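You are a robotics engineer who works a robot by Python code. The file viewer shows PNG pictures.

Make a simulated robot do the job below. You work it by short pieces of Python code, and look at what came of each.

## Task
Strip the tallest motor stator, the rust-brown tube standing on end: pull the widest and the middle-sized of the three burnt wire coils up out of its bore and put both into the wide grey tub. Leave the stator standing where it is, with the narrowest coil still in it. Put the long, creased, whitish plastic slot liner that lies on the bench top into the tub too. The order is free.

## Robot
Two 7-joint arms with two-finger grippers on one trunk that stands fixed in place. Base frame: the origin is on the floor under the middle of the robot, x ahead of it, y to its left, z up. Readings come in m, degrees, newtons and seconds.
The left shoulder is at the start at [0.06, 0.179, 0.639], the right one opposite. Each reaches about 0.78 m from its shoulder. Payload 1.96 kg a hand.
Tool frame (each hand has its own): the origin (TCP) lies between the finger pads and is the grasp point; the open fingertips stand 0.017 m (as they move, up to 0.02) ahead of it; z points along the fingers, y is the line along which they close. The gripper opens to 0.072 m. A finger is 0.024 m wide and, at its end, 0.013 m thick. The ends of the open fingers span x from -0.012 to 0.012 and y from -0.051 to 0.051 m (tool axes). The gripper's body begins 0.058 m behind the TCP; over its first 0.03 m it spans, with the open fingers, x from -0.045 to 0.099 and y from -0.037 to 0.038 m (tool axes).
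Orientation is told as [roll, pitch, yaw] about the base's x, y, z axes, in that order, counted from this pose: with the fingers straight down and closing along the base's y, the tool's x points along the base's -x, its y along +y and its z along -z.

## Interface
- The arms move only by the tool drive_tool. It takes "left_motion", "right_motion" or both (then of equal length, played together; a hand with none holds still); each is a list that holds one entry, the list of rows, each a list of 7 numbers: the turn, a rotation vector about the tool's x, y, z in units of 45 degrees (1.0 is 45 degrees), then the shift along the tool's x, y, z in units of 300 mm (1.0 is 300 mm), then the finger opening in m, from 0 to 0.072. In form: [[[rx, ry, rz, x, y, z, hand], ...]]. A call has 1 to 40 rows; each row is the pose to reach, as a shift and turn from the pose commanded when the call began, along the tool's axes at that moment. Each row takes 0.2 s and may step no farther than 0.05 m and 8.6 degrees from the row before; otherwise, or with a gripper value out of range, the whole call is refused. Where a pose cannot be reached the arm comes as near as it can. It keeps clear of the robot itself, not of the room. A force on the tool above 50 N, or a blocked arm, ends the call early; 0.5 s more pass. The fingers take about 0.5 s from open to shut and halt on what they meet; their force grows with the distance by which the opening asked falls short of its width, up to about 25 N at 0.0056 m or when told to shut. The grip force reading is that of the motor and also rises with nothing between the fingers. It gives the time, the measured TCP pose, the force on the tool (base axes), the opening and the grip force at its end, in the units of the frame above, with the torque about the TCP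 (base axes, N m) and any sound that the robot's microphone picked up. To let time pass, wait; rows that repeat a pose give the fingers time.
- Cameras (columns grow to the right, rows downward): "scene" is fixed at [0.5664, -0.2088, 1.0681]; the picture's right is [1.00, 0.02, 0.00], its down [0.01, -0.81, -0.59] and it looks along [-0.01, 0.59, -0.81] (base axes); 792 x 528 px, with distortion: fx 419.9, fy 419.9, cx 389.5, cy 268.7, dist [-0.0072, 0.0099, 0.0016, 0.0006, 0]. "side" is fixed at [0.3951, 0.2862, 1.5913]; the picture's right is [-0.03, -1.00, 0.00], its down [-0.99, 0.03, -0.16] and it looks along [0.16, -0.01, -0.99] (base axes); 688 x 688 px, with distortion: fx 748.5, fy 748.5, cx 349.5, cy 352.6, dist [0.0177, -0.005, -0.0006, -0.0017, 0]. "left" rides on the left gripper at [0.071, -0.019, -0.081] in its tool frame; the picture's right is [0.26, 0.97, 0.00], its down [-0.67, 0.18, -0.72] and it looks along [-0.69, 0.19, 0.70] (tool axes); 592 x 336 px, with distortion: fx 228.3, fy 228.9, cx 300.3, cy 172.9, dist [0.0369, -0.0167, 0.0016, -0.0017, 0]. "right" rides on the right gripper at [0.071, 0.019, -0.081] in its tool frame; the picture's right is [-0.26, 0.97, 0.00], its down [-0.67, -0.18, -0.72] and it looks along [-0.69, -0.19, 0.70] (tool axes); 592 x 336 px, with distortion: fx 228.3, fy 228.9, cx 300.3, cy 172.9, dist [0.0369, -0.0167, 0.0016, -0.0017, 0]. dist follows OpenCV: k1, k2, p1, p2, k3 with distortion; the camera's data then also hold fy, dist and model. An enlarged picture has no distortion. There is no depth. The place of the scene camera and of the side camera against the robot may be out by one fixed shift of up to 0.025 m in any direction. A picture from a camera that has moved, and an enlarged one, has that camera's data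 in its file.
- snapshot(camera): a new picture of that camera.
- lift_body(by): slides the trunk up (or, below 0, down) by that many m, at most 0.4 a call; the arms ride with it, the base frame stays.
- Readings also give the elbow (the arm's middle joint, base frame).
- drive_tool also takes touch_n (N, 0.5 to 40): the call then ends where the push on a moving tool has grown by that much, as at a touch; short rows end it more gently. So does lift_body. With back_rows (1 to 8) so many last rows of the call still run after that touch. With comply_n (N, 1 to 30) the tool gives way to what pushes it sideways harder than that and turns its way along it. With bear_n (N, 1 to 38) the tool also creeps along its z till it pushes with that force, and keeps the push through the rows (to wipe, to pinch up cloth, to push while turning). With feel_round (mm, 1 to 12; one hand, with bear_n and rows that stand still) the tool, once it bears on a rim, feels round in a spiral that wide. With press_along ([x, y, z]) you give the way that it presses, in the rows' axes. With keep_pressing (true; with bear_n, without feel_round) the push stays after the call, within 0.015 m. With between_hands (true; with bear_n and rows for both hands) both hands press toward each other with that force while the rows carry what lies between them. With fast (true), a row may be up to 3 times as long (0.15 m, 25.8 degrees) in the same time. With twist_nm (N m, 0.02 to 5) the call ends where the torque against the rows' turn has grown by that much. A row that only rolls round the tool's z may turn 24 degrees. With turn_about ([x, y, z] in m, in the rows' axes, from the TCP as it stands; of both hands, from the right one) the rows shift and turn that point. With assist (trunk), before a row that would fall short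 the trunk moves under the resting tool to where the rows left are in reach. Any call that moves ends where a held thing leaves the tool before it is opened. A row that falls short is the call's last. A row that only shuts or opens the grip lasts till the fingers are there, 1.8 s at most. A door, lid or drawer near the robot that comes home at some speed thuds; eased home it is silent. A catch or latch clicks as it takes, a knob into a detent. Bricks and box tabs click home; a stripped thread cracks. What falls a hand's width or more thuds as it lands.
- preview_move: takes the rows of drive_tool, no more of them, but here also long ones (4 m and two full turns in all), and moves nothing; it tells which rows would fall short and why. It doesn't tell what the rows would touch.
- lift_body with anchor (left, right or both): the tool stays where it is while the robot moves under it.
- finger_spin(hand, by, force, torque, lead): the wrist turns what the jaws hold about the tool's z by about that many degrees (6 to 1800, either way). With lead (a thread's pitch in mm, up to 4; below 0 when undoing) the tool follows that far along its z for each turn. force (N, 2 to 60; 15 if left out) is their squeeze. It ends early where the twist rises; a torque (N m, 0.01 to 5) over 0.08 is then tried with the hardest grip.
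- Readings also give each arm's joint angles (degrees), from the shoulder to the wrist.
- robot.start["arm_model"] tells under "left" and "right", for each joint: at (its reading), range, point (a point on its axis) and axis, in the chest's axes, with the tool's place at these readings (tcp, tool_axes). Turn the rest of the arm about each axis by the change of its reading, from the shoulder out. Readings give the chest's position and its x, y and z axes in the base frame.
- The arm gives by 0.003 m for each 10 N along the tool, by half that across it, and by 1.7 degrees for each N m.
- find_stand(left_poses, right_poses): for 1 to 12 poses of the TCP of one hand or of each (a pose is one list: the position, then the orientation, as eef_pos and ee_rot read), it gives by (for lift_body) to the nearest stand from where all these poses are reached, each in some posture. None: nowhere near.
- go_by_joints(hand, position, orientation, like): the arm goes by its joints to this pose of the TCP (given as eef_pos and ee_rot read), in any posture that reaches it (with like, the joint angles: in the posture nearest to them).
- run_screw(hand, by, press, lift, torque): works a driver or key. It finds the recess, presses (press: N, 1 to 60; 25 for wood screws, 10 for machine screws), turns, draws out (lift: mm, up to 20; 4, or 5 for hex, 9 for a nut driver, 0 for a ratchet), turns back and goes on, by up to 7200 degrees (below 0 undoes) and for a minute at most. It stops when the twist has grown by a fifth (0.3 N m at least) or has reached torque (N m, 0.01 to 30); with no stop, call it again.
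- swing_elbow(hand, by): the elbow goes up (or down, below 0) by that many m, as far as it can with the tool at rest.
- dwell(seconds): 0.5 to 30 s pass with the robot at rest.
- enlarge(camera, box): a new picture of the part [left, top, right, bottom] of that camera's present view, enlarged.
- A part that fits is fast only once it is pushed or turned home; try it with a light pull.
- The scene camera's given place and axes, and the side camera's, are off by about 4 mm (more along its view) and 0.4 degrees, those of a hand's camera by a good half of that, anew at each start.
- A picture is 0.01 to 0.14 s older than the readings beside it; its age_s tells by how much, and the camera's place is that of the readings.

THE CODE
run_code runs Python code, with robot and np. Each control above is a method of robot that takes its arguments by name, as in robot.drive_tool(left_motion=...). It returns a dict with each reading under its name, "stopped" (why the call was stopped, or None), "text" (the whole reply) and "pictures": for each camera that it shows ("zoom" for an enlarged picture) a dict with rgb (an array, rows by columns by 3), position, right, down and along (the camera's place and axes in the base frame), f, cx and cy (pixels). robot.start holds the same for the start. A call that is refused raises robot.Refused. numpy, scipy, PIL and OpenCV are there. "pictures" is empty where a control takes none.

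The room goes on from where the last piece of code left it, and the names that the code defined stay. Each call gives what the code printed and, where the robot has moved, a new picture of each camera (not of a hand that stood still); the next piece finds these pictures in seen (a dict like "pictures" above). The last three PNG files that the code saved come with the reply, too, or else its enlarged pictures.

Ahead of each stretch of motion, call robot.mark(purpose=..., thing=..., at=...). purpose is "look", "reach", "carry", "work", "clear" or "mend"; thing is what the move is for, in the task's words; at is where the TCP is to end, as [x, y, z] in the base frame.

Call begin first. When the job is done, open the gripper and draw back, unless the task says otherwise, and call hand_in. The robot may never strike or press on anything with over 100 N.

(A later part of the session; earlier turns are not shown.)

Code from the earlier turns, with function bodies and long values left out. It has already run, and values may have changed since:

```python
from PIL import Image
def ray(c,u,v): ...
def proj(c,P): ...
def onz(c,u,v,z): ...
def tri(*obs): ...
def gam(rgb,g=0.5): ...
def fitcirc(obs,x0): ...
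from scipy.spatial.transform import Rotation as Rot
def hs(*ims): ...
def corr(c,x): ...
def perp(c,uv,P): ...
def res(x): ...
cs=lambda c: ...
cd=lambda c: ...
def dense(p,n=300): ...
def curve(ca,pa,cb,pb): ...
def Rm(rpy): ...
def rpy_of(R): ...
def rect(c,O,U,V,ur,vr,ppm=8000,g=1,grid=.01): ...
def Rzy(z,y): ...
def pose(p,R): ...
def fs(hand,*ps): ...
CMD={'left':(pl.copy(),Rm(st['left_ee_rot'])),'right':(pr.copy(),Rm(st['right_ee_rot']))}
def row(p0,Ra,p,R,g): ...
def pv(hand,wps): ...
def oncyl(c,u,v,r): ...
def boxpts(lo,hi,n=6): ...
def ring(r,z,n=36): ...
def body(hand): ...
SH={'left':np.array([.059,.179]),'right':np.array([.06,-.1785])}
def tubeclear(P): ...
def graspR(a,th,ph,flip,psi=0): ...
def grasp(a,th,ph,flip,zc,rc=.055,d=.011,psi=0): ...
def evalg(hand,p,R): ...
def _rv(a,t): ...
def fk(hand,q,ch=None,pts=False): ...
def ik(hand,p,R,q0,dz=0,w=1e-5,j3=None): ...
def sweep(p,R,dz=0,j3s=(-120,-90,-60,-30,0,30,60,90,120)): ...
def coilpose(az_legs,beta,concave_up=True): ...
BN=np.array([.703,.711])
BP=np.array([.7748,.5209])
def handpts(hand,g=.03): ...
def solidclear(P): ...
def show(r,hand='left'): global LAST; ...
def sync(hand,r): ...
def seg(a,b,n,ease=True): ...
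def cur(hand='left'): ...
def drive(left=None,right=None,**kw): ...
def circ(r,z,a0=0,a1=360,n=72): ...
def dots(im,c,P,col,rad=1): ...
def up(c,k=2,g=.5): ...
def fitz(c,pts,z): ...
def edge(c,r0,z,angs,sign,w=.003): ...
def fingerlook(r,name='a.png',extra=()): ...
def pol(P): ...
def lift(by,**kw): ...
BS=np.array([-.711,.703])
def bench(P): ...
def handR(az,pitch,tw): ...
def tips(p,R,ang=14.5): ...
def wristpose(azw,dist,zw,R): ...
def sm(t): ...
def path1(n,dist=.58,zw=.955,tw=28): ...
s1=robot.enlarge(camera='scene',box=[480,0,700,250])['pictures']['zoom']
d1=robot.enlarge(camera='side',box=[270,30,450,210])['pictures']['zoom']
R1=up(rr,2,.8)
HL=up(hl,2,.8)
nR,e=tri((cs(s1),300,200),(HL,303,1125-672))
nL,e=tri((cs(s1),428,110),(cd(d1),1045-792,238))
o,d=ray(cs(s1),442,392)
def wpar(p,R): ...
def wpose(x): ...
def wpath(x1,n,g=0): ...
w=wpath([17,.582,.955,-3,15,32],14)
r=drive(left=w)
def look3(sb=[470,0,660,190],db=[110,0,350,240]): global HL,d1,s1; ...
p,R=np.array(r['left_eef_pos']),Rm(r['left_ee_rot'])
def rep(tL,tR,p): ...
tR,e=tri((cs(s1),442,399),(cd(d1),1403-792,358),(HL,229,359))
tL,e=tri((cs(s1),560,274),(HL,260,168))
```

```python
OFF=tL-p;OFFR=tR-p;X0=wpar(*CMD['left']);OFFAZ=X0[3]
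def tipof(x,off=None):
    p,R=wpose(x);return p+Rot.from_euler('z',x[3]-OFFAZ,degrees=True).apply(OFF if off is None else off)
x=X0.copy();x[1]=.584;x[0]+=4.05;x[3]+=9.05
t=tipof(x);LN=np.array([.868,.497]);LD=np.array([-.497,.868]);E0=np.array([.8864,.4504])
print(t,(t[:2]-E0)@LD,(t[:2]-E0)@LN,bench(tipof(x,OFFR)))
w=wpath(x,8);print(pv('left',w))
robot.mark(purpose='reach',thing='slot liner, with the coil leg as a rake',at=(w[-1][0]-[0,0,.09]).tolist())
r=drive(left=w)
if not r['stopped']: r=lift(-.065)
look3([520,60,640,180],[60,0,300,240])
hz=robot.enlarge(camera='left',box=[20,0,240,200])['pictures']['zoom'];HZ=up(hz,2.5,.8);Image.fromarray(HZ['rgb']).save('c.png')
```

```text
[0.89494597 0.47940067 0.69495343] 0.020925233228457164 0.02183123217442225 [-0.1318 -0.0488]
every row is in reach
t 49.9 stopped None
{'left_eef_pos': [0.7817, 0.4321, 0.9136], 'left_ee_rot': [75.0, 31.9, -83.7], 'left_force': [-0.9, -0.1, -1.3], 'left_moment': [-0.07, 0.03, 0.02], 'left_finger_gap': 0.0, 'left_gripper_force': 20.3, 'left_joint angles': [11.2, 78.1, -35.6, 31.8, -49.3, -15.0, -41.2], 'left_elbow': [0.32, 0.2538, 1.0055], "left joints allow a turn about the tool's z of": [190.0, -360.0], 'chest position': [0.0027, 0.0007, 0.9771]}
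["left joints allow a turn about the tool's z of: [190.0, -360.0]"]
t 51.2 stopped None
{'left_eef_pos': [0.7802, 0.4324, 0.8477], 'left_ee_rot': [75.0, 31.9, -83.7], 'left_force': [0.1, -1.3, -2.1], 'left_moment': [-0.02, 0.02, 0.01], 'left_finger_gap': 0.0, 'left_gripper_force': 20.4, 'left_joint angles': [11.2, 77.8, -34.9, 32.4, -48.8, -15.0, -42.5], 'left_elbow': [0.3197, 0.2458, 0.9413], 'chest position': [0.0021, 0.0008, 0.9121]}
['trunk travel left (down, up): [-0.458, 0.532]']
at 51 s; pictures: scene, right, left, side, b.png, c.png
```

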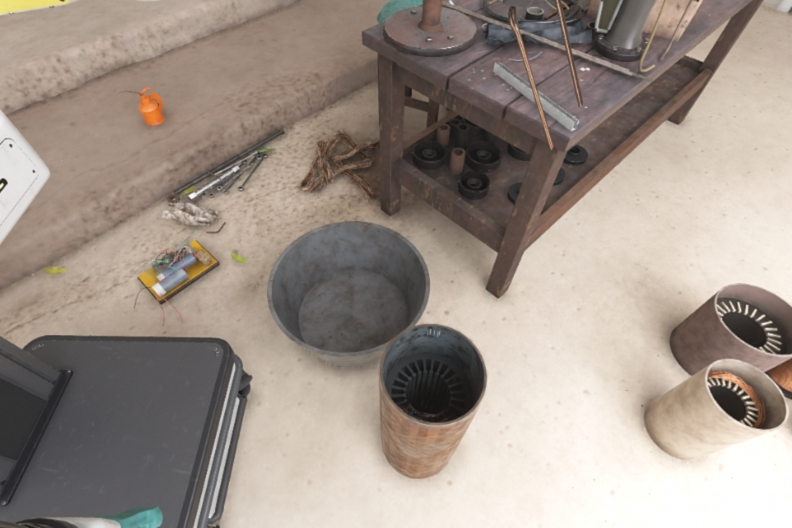

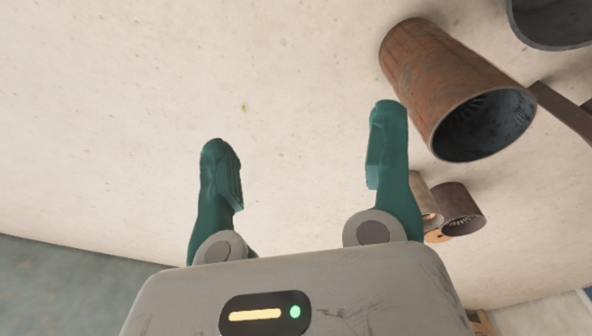

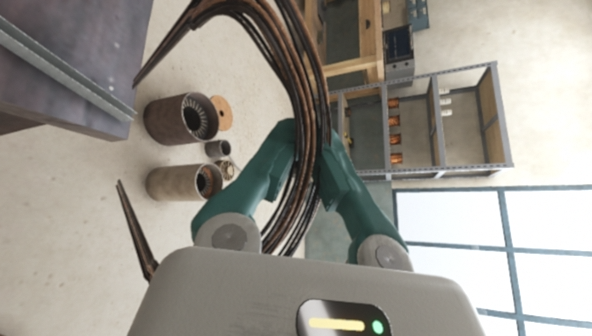

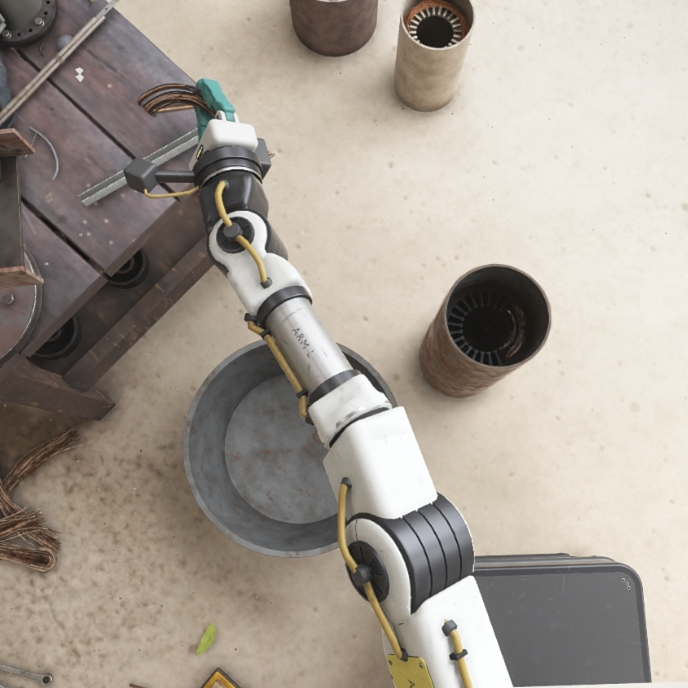

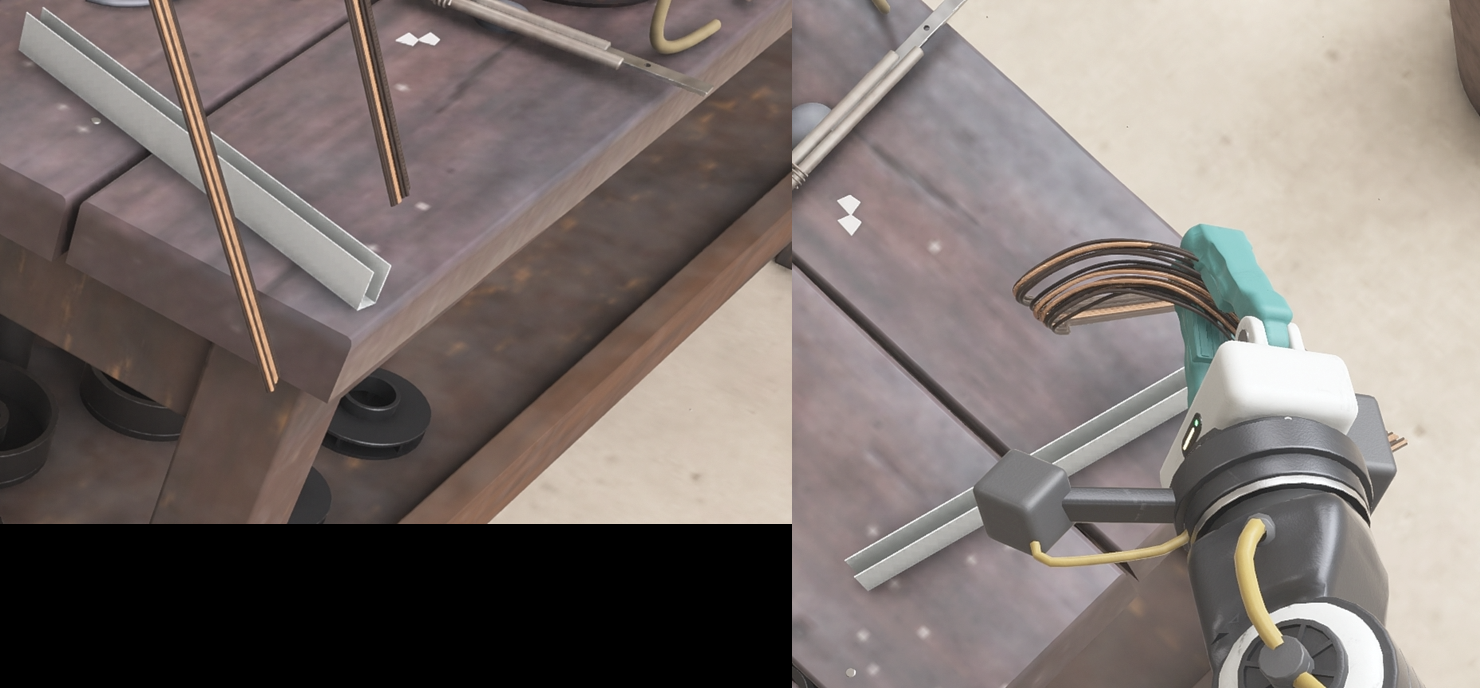

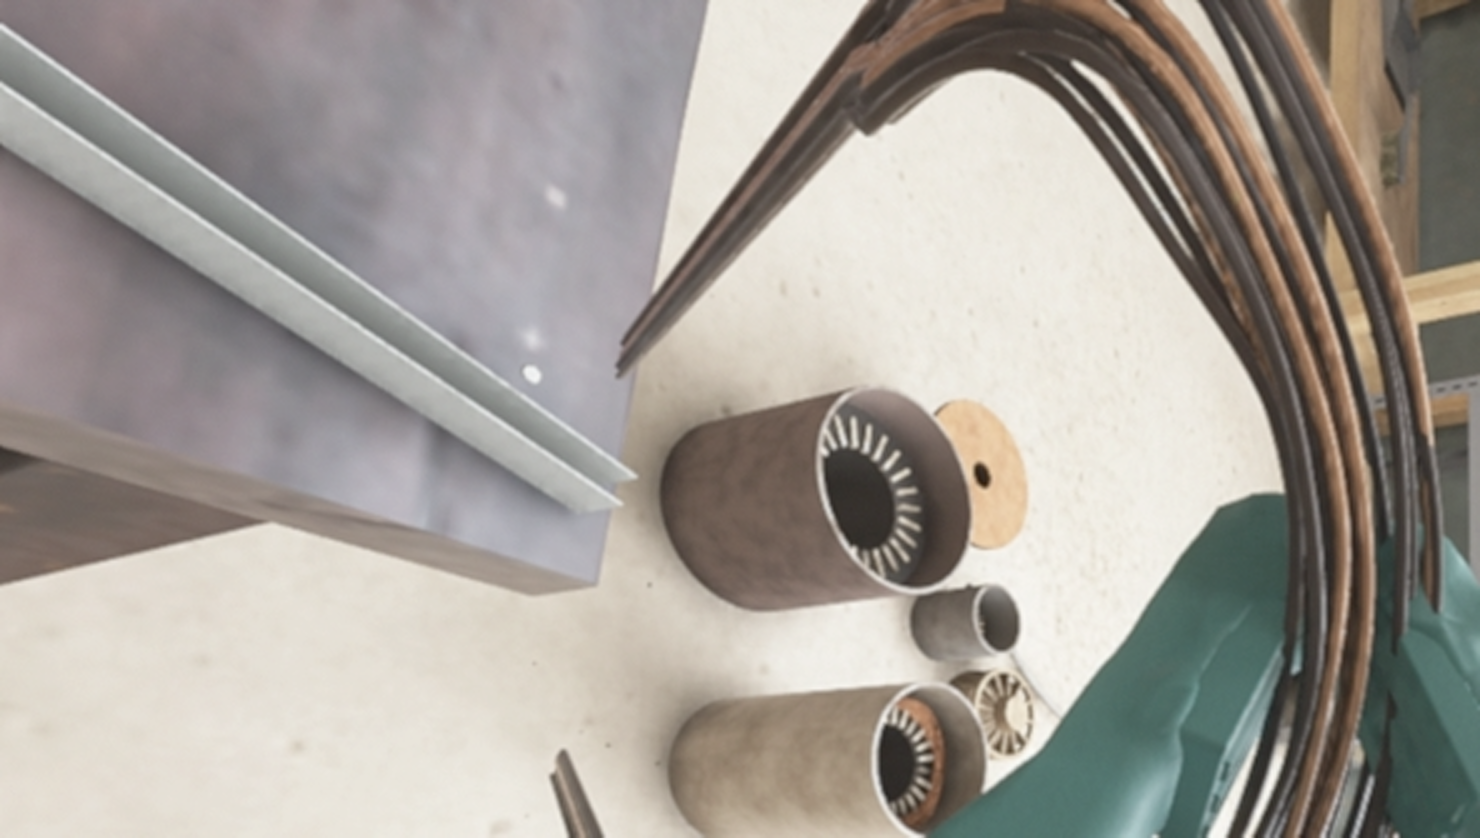

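```python
p,R=np.array(r['left_eef_pos']),Rm(r['left_ee_rot'])
c1,e=tri((cs(s1),391,265),(HZ,637,477));print(c1,e)
c2,e=tri((cs(s1),374,271),(HZ,622,503));print(c2,e)
c3,e=tri((cs(s1),359,309),(HZ,573,511));print(c3,e)
bias=np.mean([c1-[.8864,.4504,.6164],c2-[.8781,.4456,.617],c3-[.8782,.4457,.5986]],0);print(bias)
tL,e=tri((cs(s1),400,201),(HZ,620,360));print(e);tL-=bias
tR,e=tri((cs(s1),272,389),(cd(d1),1404-792,438));print(e)
print(tri((cs(s1),394,205),(HZ,617,377))[0]-bias,tri((cs(s1),408,194),(HZ,623,343))[0]-bias)
rep(tL,tR,p);print((tL[:2]-E0)@LD,(tL[:2]-E0)@LN)
nL,e=tri((cd(d1),1062-792,322),(HZ,852,95));print(nL,e,(tL-nL)/np.linalg.norm(tL-nL))
```

```text
[0.88674422 0.45042113 0.61701747] [0.0004419680733444159, 0.000441968073344532]
[0.87862252 0.44598296 0.61710273] [0.00032183122498425954, 0.0003218312249844721]
[0.87857975 0.44659283 0.5981892 ] [0.00042545442166637827, 0.0004254544216661626]
[0.0004155  0.00043231 0.00010313]
[0.00028344578416359084, 0.0002834457841637476]
[0.00047749895414734547, 0.0004774989541473487]
[0.8894676  0.47500495 0.62775824] [0.89655787 0.48210604 0.62811725]
L [0.8931 0.4785 0.6274] off [ 0.1129  0.0461 -0.2203] |0.1219| az 22 reach 0.8862 bench [-0.1139  0.053 ]
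R [0.8294 0.3872 0.6039] off [ 0.0492 -0.0452 -0.2438] |0.0668| az -43 reach 0.7981 bench [-0.1328 -0.0566]
span 0.1138 coil az -35 tilt 12.0
0.021114285359954747 0.019758609792406755
[0.78738732 0.49748822 0.81323869] [0.0002017866948988911, 0.00020178669489888856] [ 0.49240518 -0.08832168 -0.86587321]
at 51 s; pictures: none, as the robot has not moved
```

```python
OFF=tL-p;OFFR=tR-p;OFFAZ=wpar(*CMD['left'])[3]
r=lift(-.0255)
def shift(d,n):
    c=cur();return seg(c,(c[0]+np.array(d),c[1],c[2]),n)
def azv(a): return np.array([np.cos(np.radians(a)),np.sin(np.radians(a)),0])
w=shift(azv(208)*.05,10)
robot.mark(purpose='work',thing='slot liner, rake its end out over the bench edge',at=w[-1][0].tolist())
r=drive(left=w)
def look4():
    global s1,d1,HZ
    s1=robot.enlarge(camera='scene',box=[460,50,610,170])['pictures']['zoom'];d1=robot.enlarge(camera='side',box=[60,70,300,310])['pictures']['zoom']
    hz=robot.enlarge(camera='left',box=[0,0,260,200])['pictures']['zoom'];HZ=up(hz,2.5,.8);Image.fromarray(HZ['rgb']).save('c.png')
    Image.fromarray(hs(s1['rgb'],gam(d1['rgb'],.8))).save('b.png')
    O=np.r_[BP,.5985]
    Image.fromarray(hs(*[rect(c,O,np.r_[-BS,0],np.r_[-BN,0],(-.13,.17),(-.13,.11),1800,1,.02) for c in(cs(s1),cd(d1),HZ)])).save('a.png')
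look4()
```

```text
t 52.2 stopped None
{'left_eef_pos': [0.7802, 0.4327, 0.8234], 'left_ee_rot': [75.0, 31.9, -83.7], 'left_force': [-0.2, -0.2, -2.2], 'left_moment': [-0.01, 0.01, 0.03], 'left_finger_gap': 0.0, 'left_gripper_force': 20.3, 'left_joint angles': [11.0, 77.7, -35.3, 32.6, -48.4, -15.2, -42.4], 'left_elbow': [0.3201, 0.2503, 0.9171], 'chest position': [0.0023, 0.0001, 0.8861]}
['trunk travel left (down, up): [-0.432, 0.558]']
t 55.3 stopped None
{'left_eef_pos': [0.7377, 0.409, 0.8225], 'left_ee_rot': [75.0, 31.9, -83.7], 'left_force': [0.0, -1.0, -1.8], 'left_moment': [-0.02, 0.01, 0.05], 'left_finger_gap': 0.0, 'left_gripper_force': 20.4, 'left_joint angles': [-2.8, 66.2, -43.9, 64.3, -24.3, -27.7, -62.8], 'left_elbow': [0.3161, 0.1891, 0.9734], "left joints allow a turn about the tool's z of": [190.0, -360.0], 'chest position': [0.0024, 0.0001, 0.8861]}
["left joints allow a turn about the tool's z of: [190.0, -360.0]"]
at 55 s; pictures: scene, right, left, side, c.png, b.png, a.png
```

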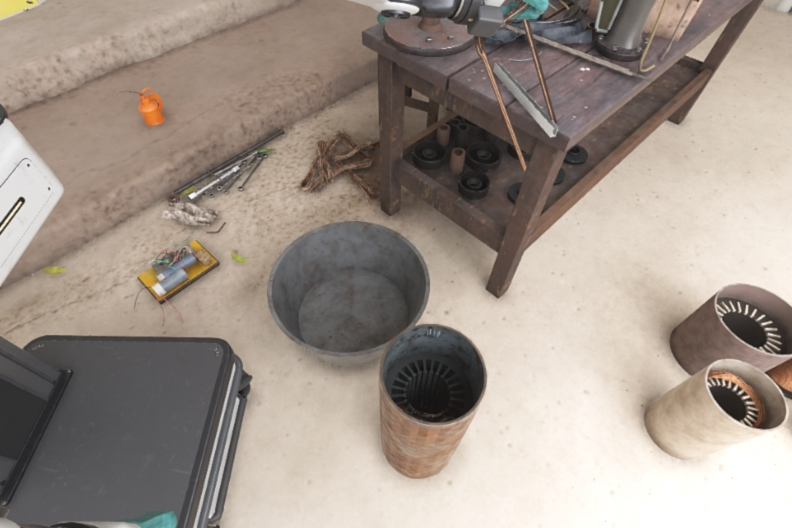

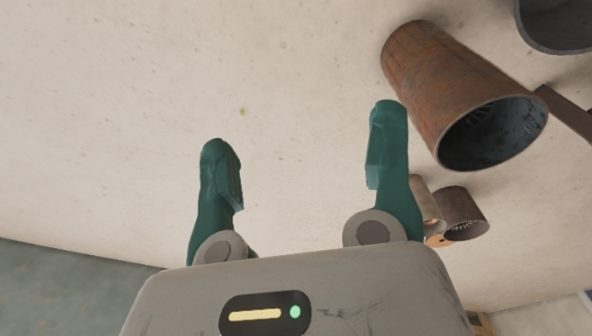

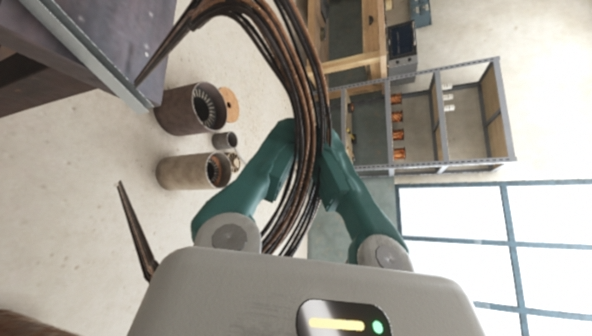

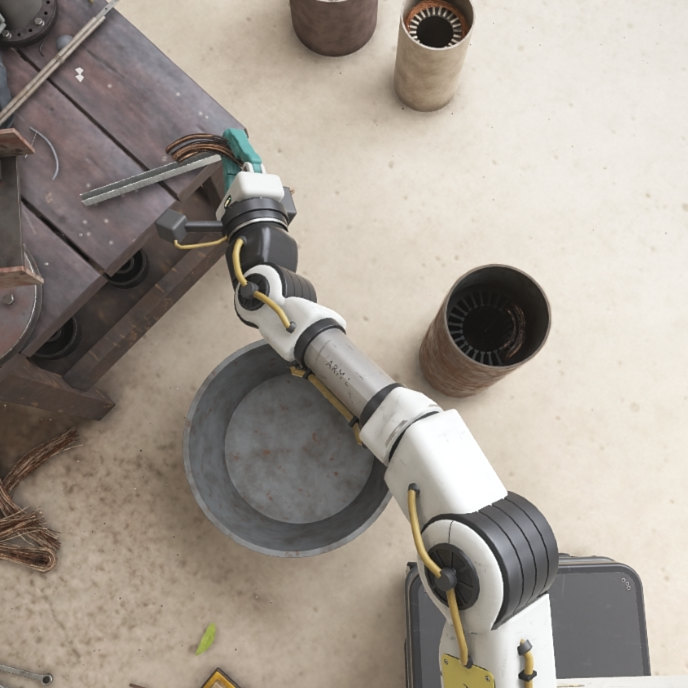

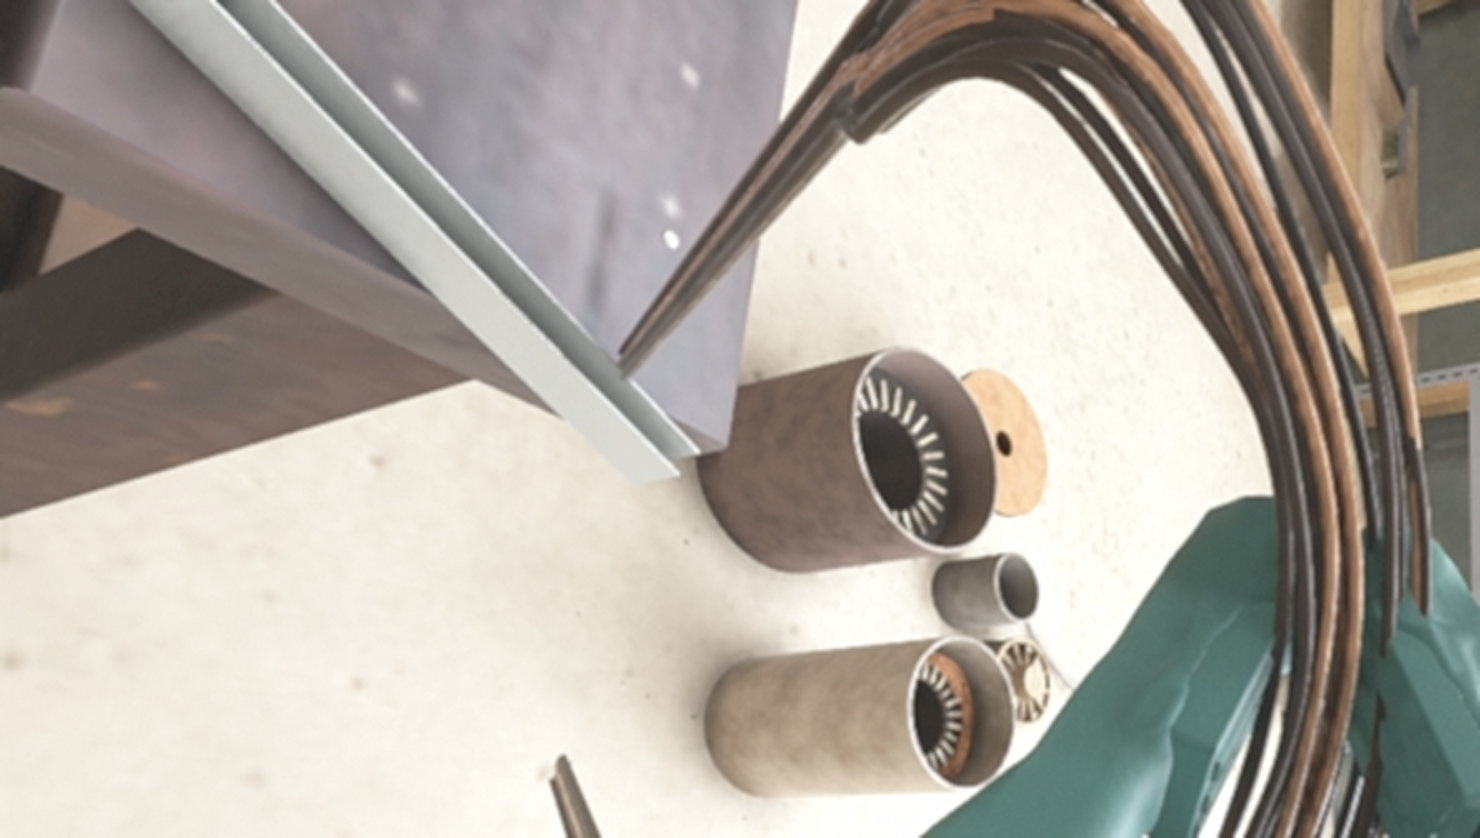

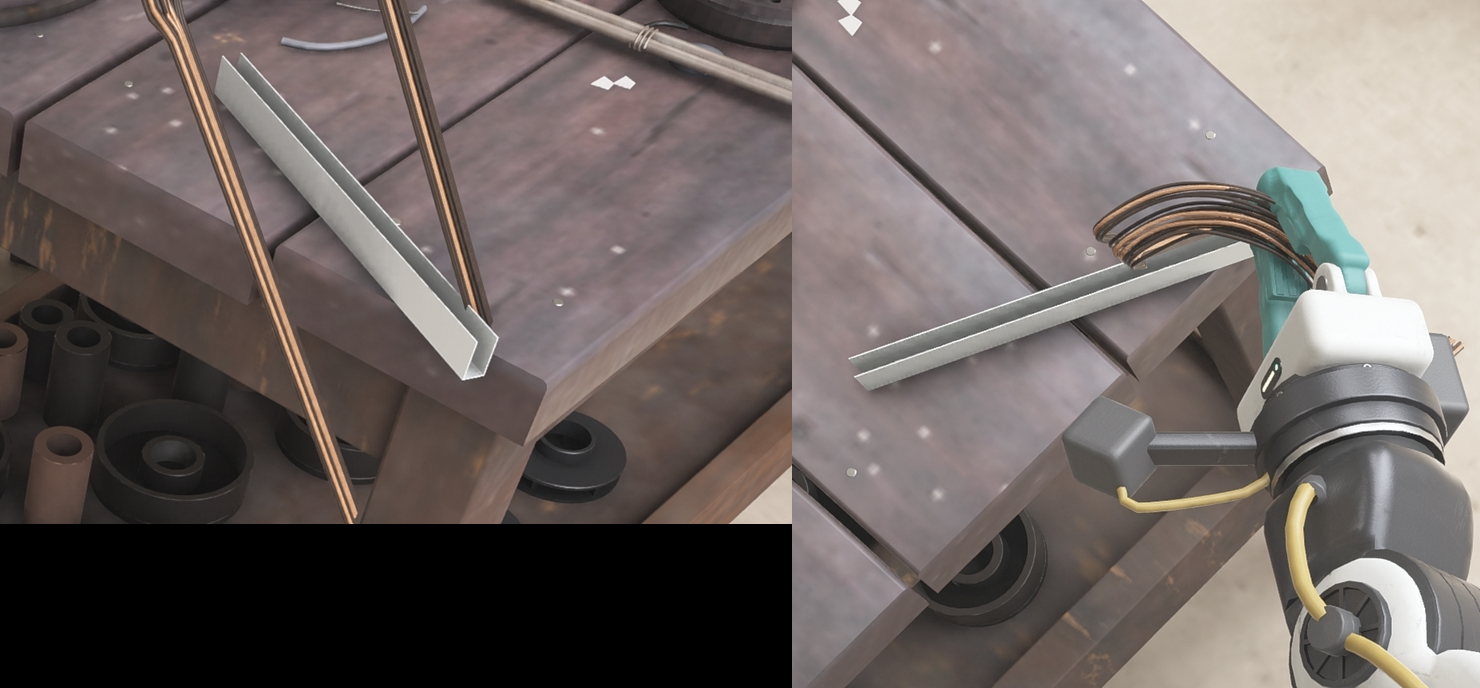

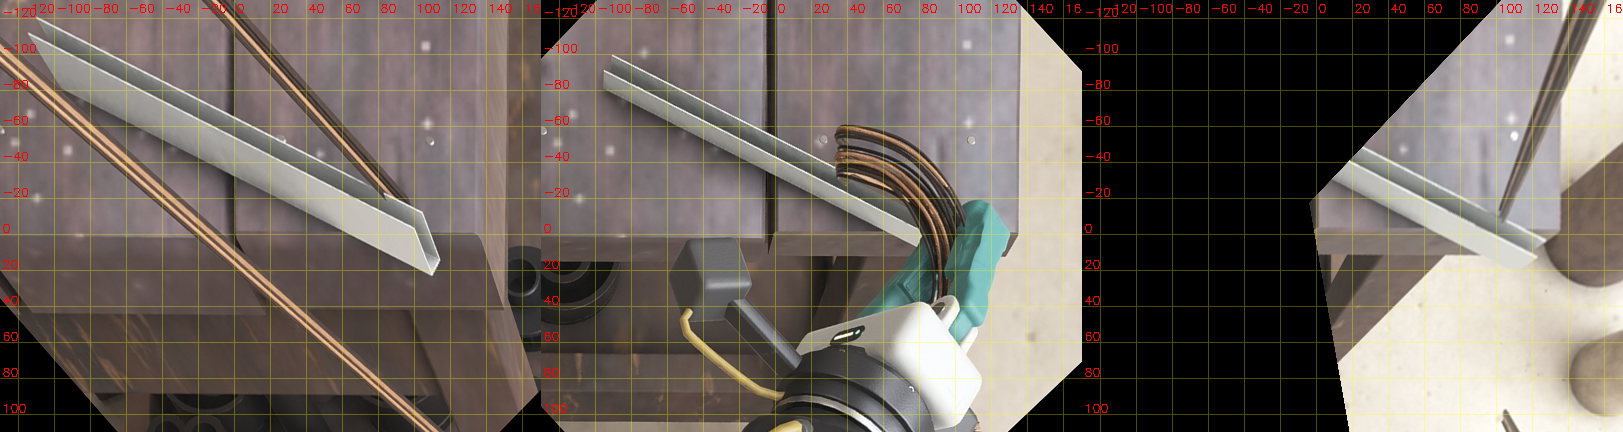

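```python
def liner(c,uvL,uvR,z=.617):
    A=onz(c,*uvL,z);B=onz(c,*uvR,z);a,b=bench(A),bench(B)
    print('L',np.round(A,4),a,'R',np.round(B,4),b,'len %.4f'%np.linalg.norm(A-B),'com',(a+b)/2,'gamma %.1f'%np.degrees(np.arctan2(a[1]-b[1],a[0]-b[0])),'reach %.4f'%np.linalg.norm(B[:2]-SH['left']));return A,B
liner(cs(s1),(232,54),(487,340))
c=cur();w=seg(c,(c[0]+azv(195)*.028,c[1],0),6,False);w+=seg(w[-1],(w[-1][0]+azv(184)*.018,c[1],0),4,False)
robot.mark(purpose='work',thing='slot liner, rake its end out over the bench edge',at=w[-1][0].tolist())
r=drive(left=w);look4()
t=tipof(wpar(*CMD['left']));print(t,bench(t))
```

```text
L [0.7684 0.647  0.617 ] [0.0932 0.0851] R [0.8412 0.4281 0.617 ] [-0.1124 -0.0193] len 0.2306 com [-0.0096  0.0329] gamma 26.9 reach 0.8209
t 57.7 stopped None
{'left_eef_pos': [0.6927, 0.4022, 0.8227], 'left_ee_rot': [75.0, 31.9, -83.7], 'left_force': [0.8, -0.6, -2.8], 'left_moment': [-0.04, -0.01, -0.03], 'left_finger_gap': 0.0, 'left_gripper_force': 19.8, 'left_joint angles': [-9.7, 59.6, -47.4, 82.1, -19.9, -36.1, -68.4], 'left_elbow': [0.3042, 0.162, 1.002], "left joints allow a turn about the tool's z of": [180.0, -360.0], 'chest position': [0.0022, -0.0001, 0.8861]}
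["left joints allow a turn about the tool's z of: [180.0, -360.0]"]
[0.80759747 0.44670204 0.60246446] [-0.0755 -0.0297]
at 58 s; pictures: scene, left, side, c.png, b.png, a.png
```

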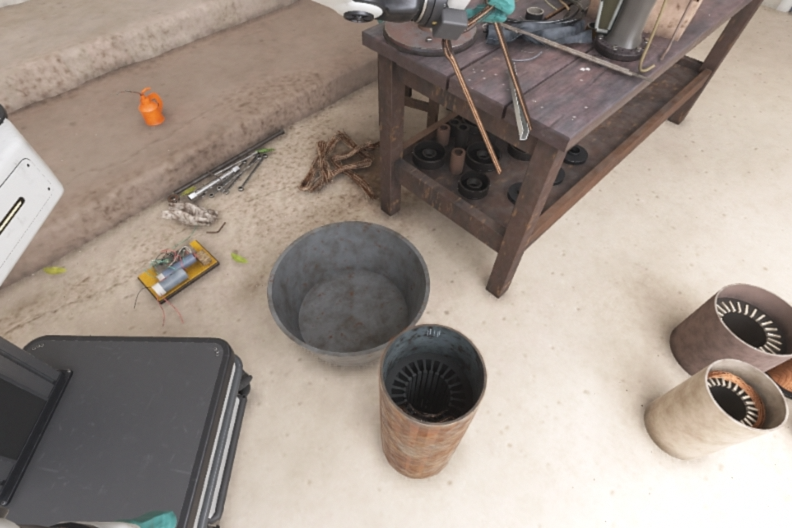

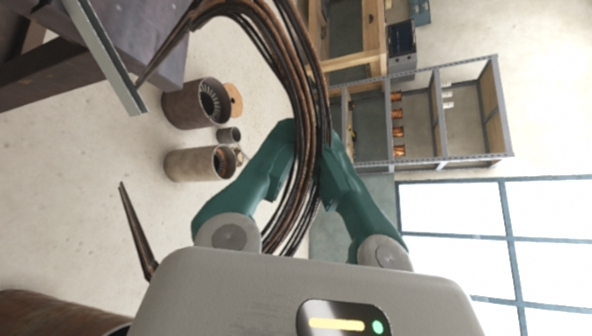

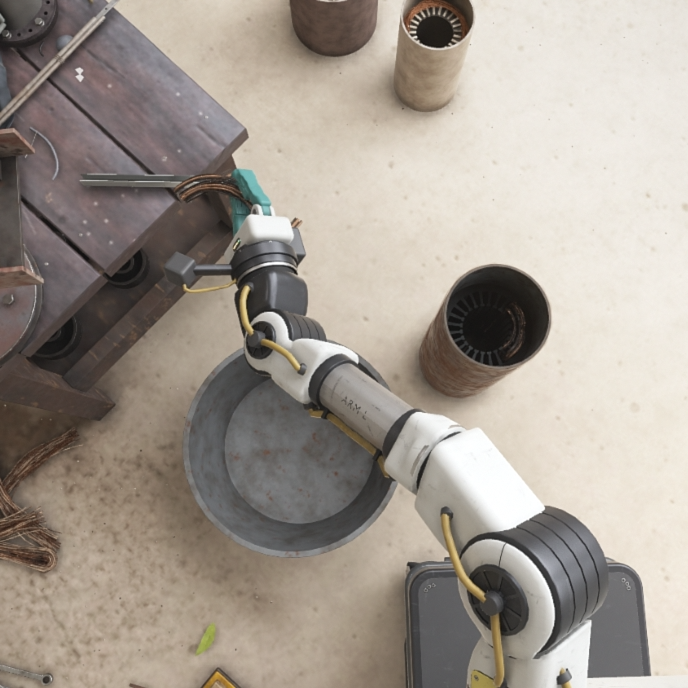

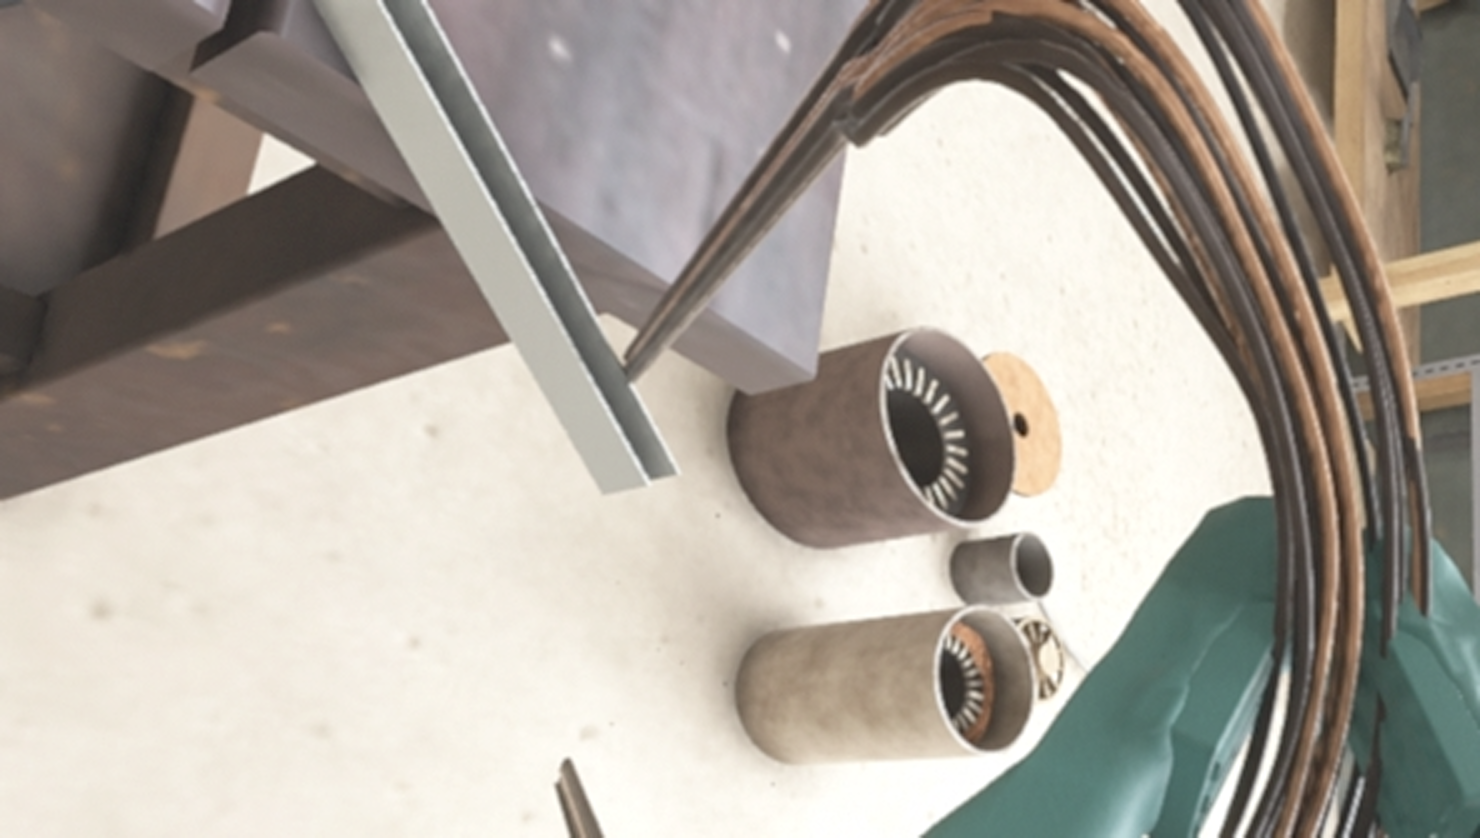

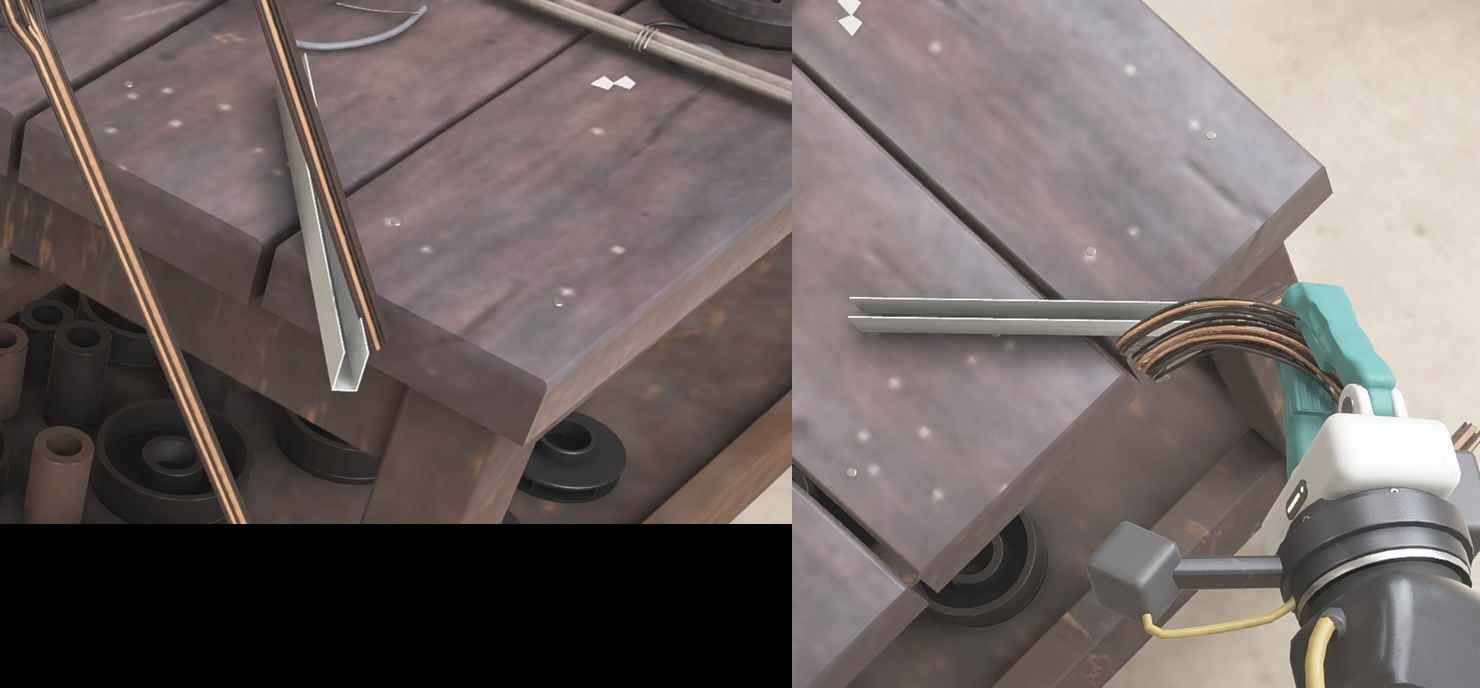

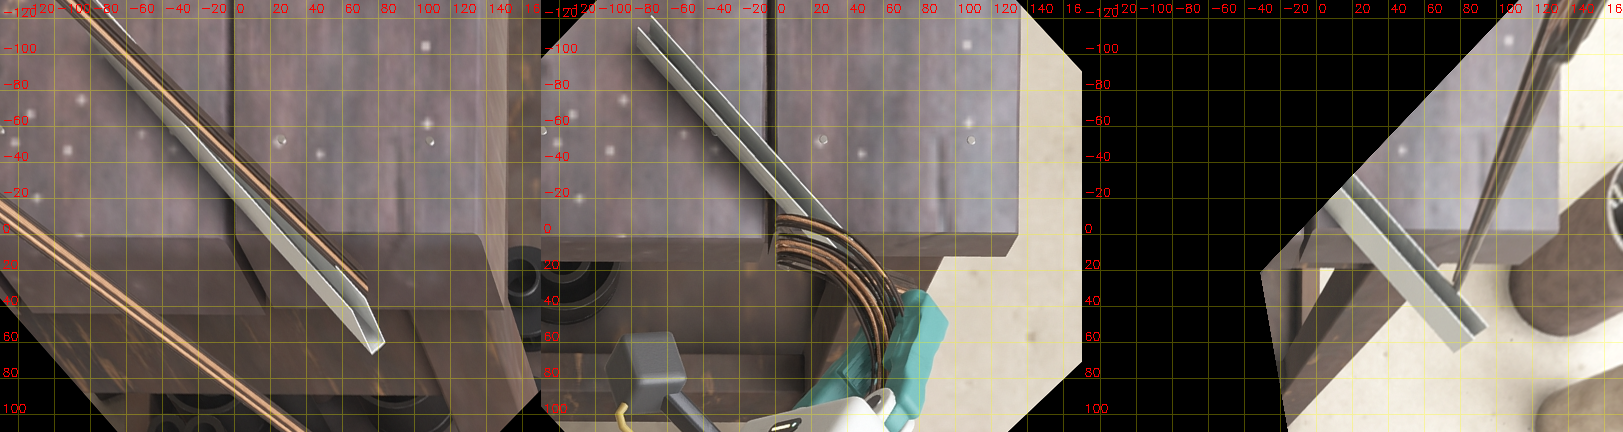

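```python
A=onz(cd(d1),849-792,307,.617);B=onz(cs(s1),357,351,.617);a,b=bench(A),bench(B);print(a,b,(a+b)/2)
X=A+(B-A)*a[1]/(a[1]-b[1]);print('crossing',X,np.linalg.norm(X-B))
c=cur();v=t-X;v[2]=0;w=[]
for i in range(1,12):
    d=Rot.from_euler('z',-56*i/11,degrees=True).apply(v)-v;w.append((c[0]+d,c[1],0))
print(bench(t+d),pv('left',w))
robot.mark(purpose='work',thing='slot liner, rake its end out over the bench edge',at=w[-1][0].tolist())
r=drive(left=w);look4()
```

```text
[0.0732 0.1076] [-0.0802 -0.0626] [-0.0035  0.0225]
crossing [0.79170283 0.50416335 0.617     ] 0.0843150708231159
[-0.0281 -0.0595] every row is in reach
t 60.3 stopped None
{'left_eef_pos': [0.6371, 0.4129, 0.8214], 'left_ee_rot': [75.0, 31.9, -83.7], 'left_force': [-0.1, -0.4, -1.9], 'left_moment': [-0.03, 0.02, -0.02], 'left_finger_gap': 0.0, 'left_gripper_force': 20.4, 'left_joint angles': [-12.3, 54.0, -50.1, 96.8, -20.3, -45.3, -71.4], 'left_elbow': [0.2913, 0.1561, 1.0305], "left joints allow a turn about the tool's z of": [170.0, -360.0], 'chest position': [0.0021, 0.0, 0.8861]}
["left joints allow a turn about the tool's z of: [170.0, -360.0]"]
at 60 s; pictures: scene, left, side, c.png, b.png, a.png
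```

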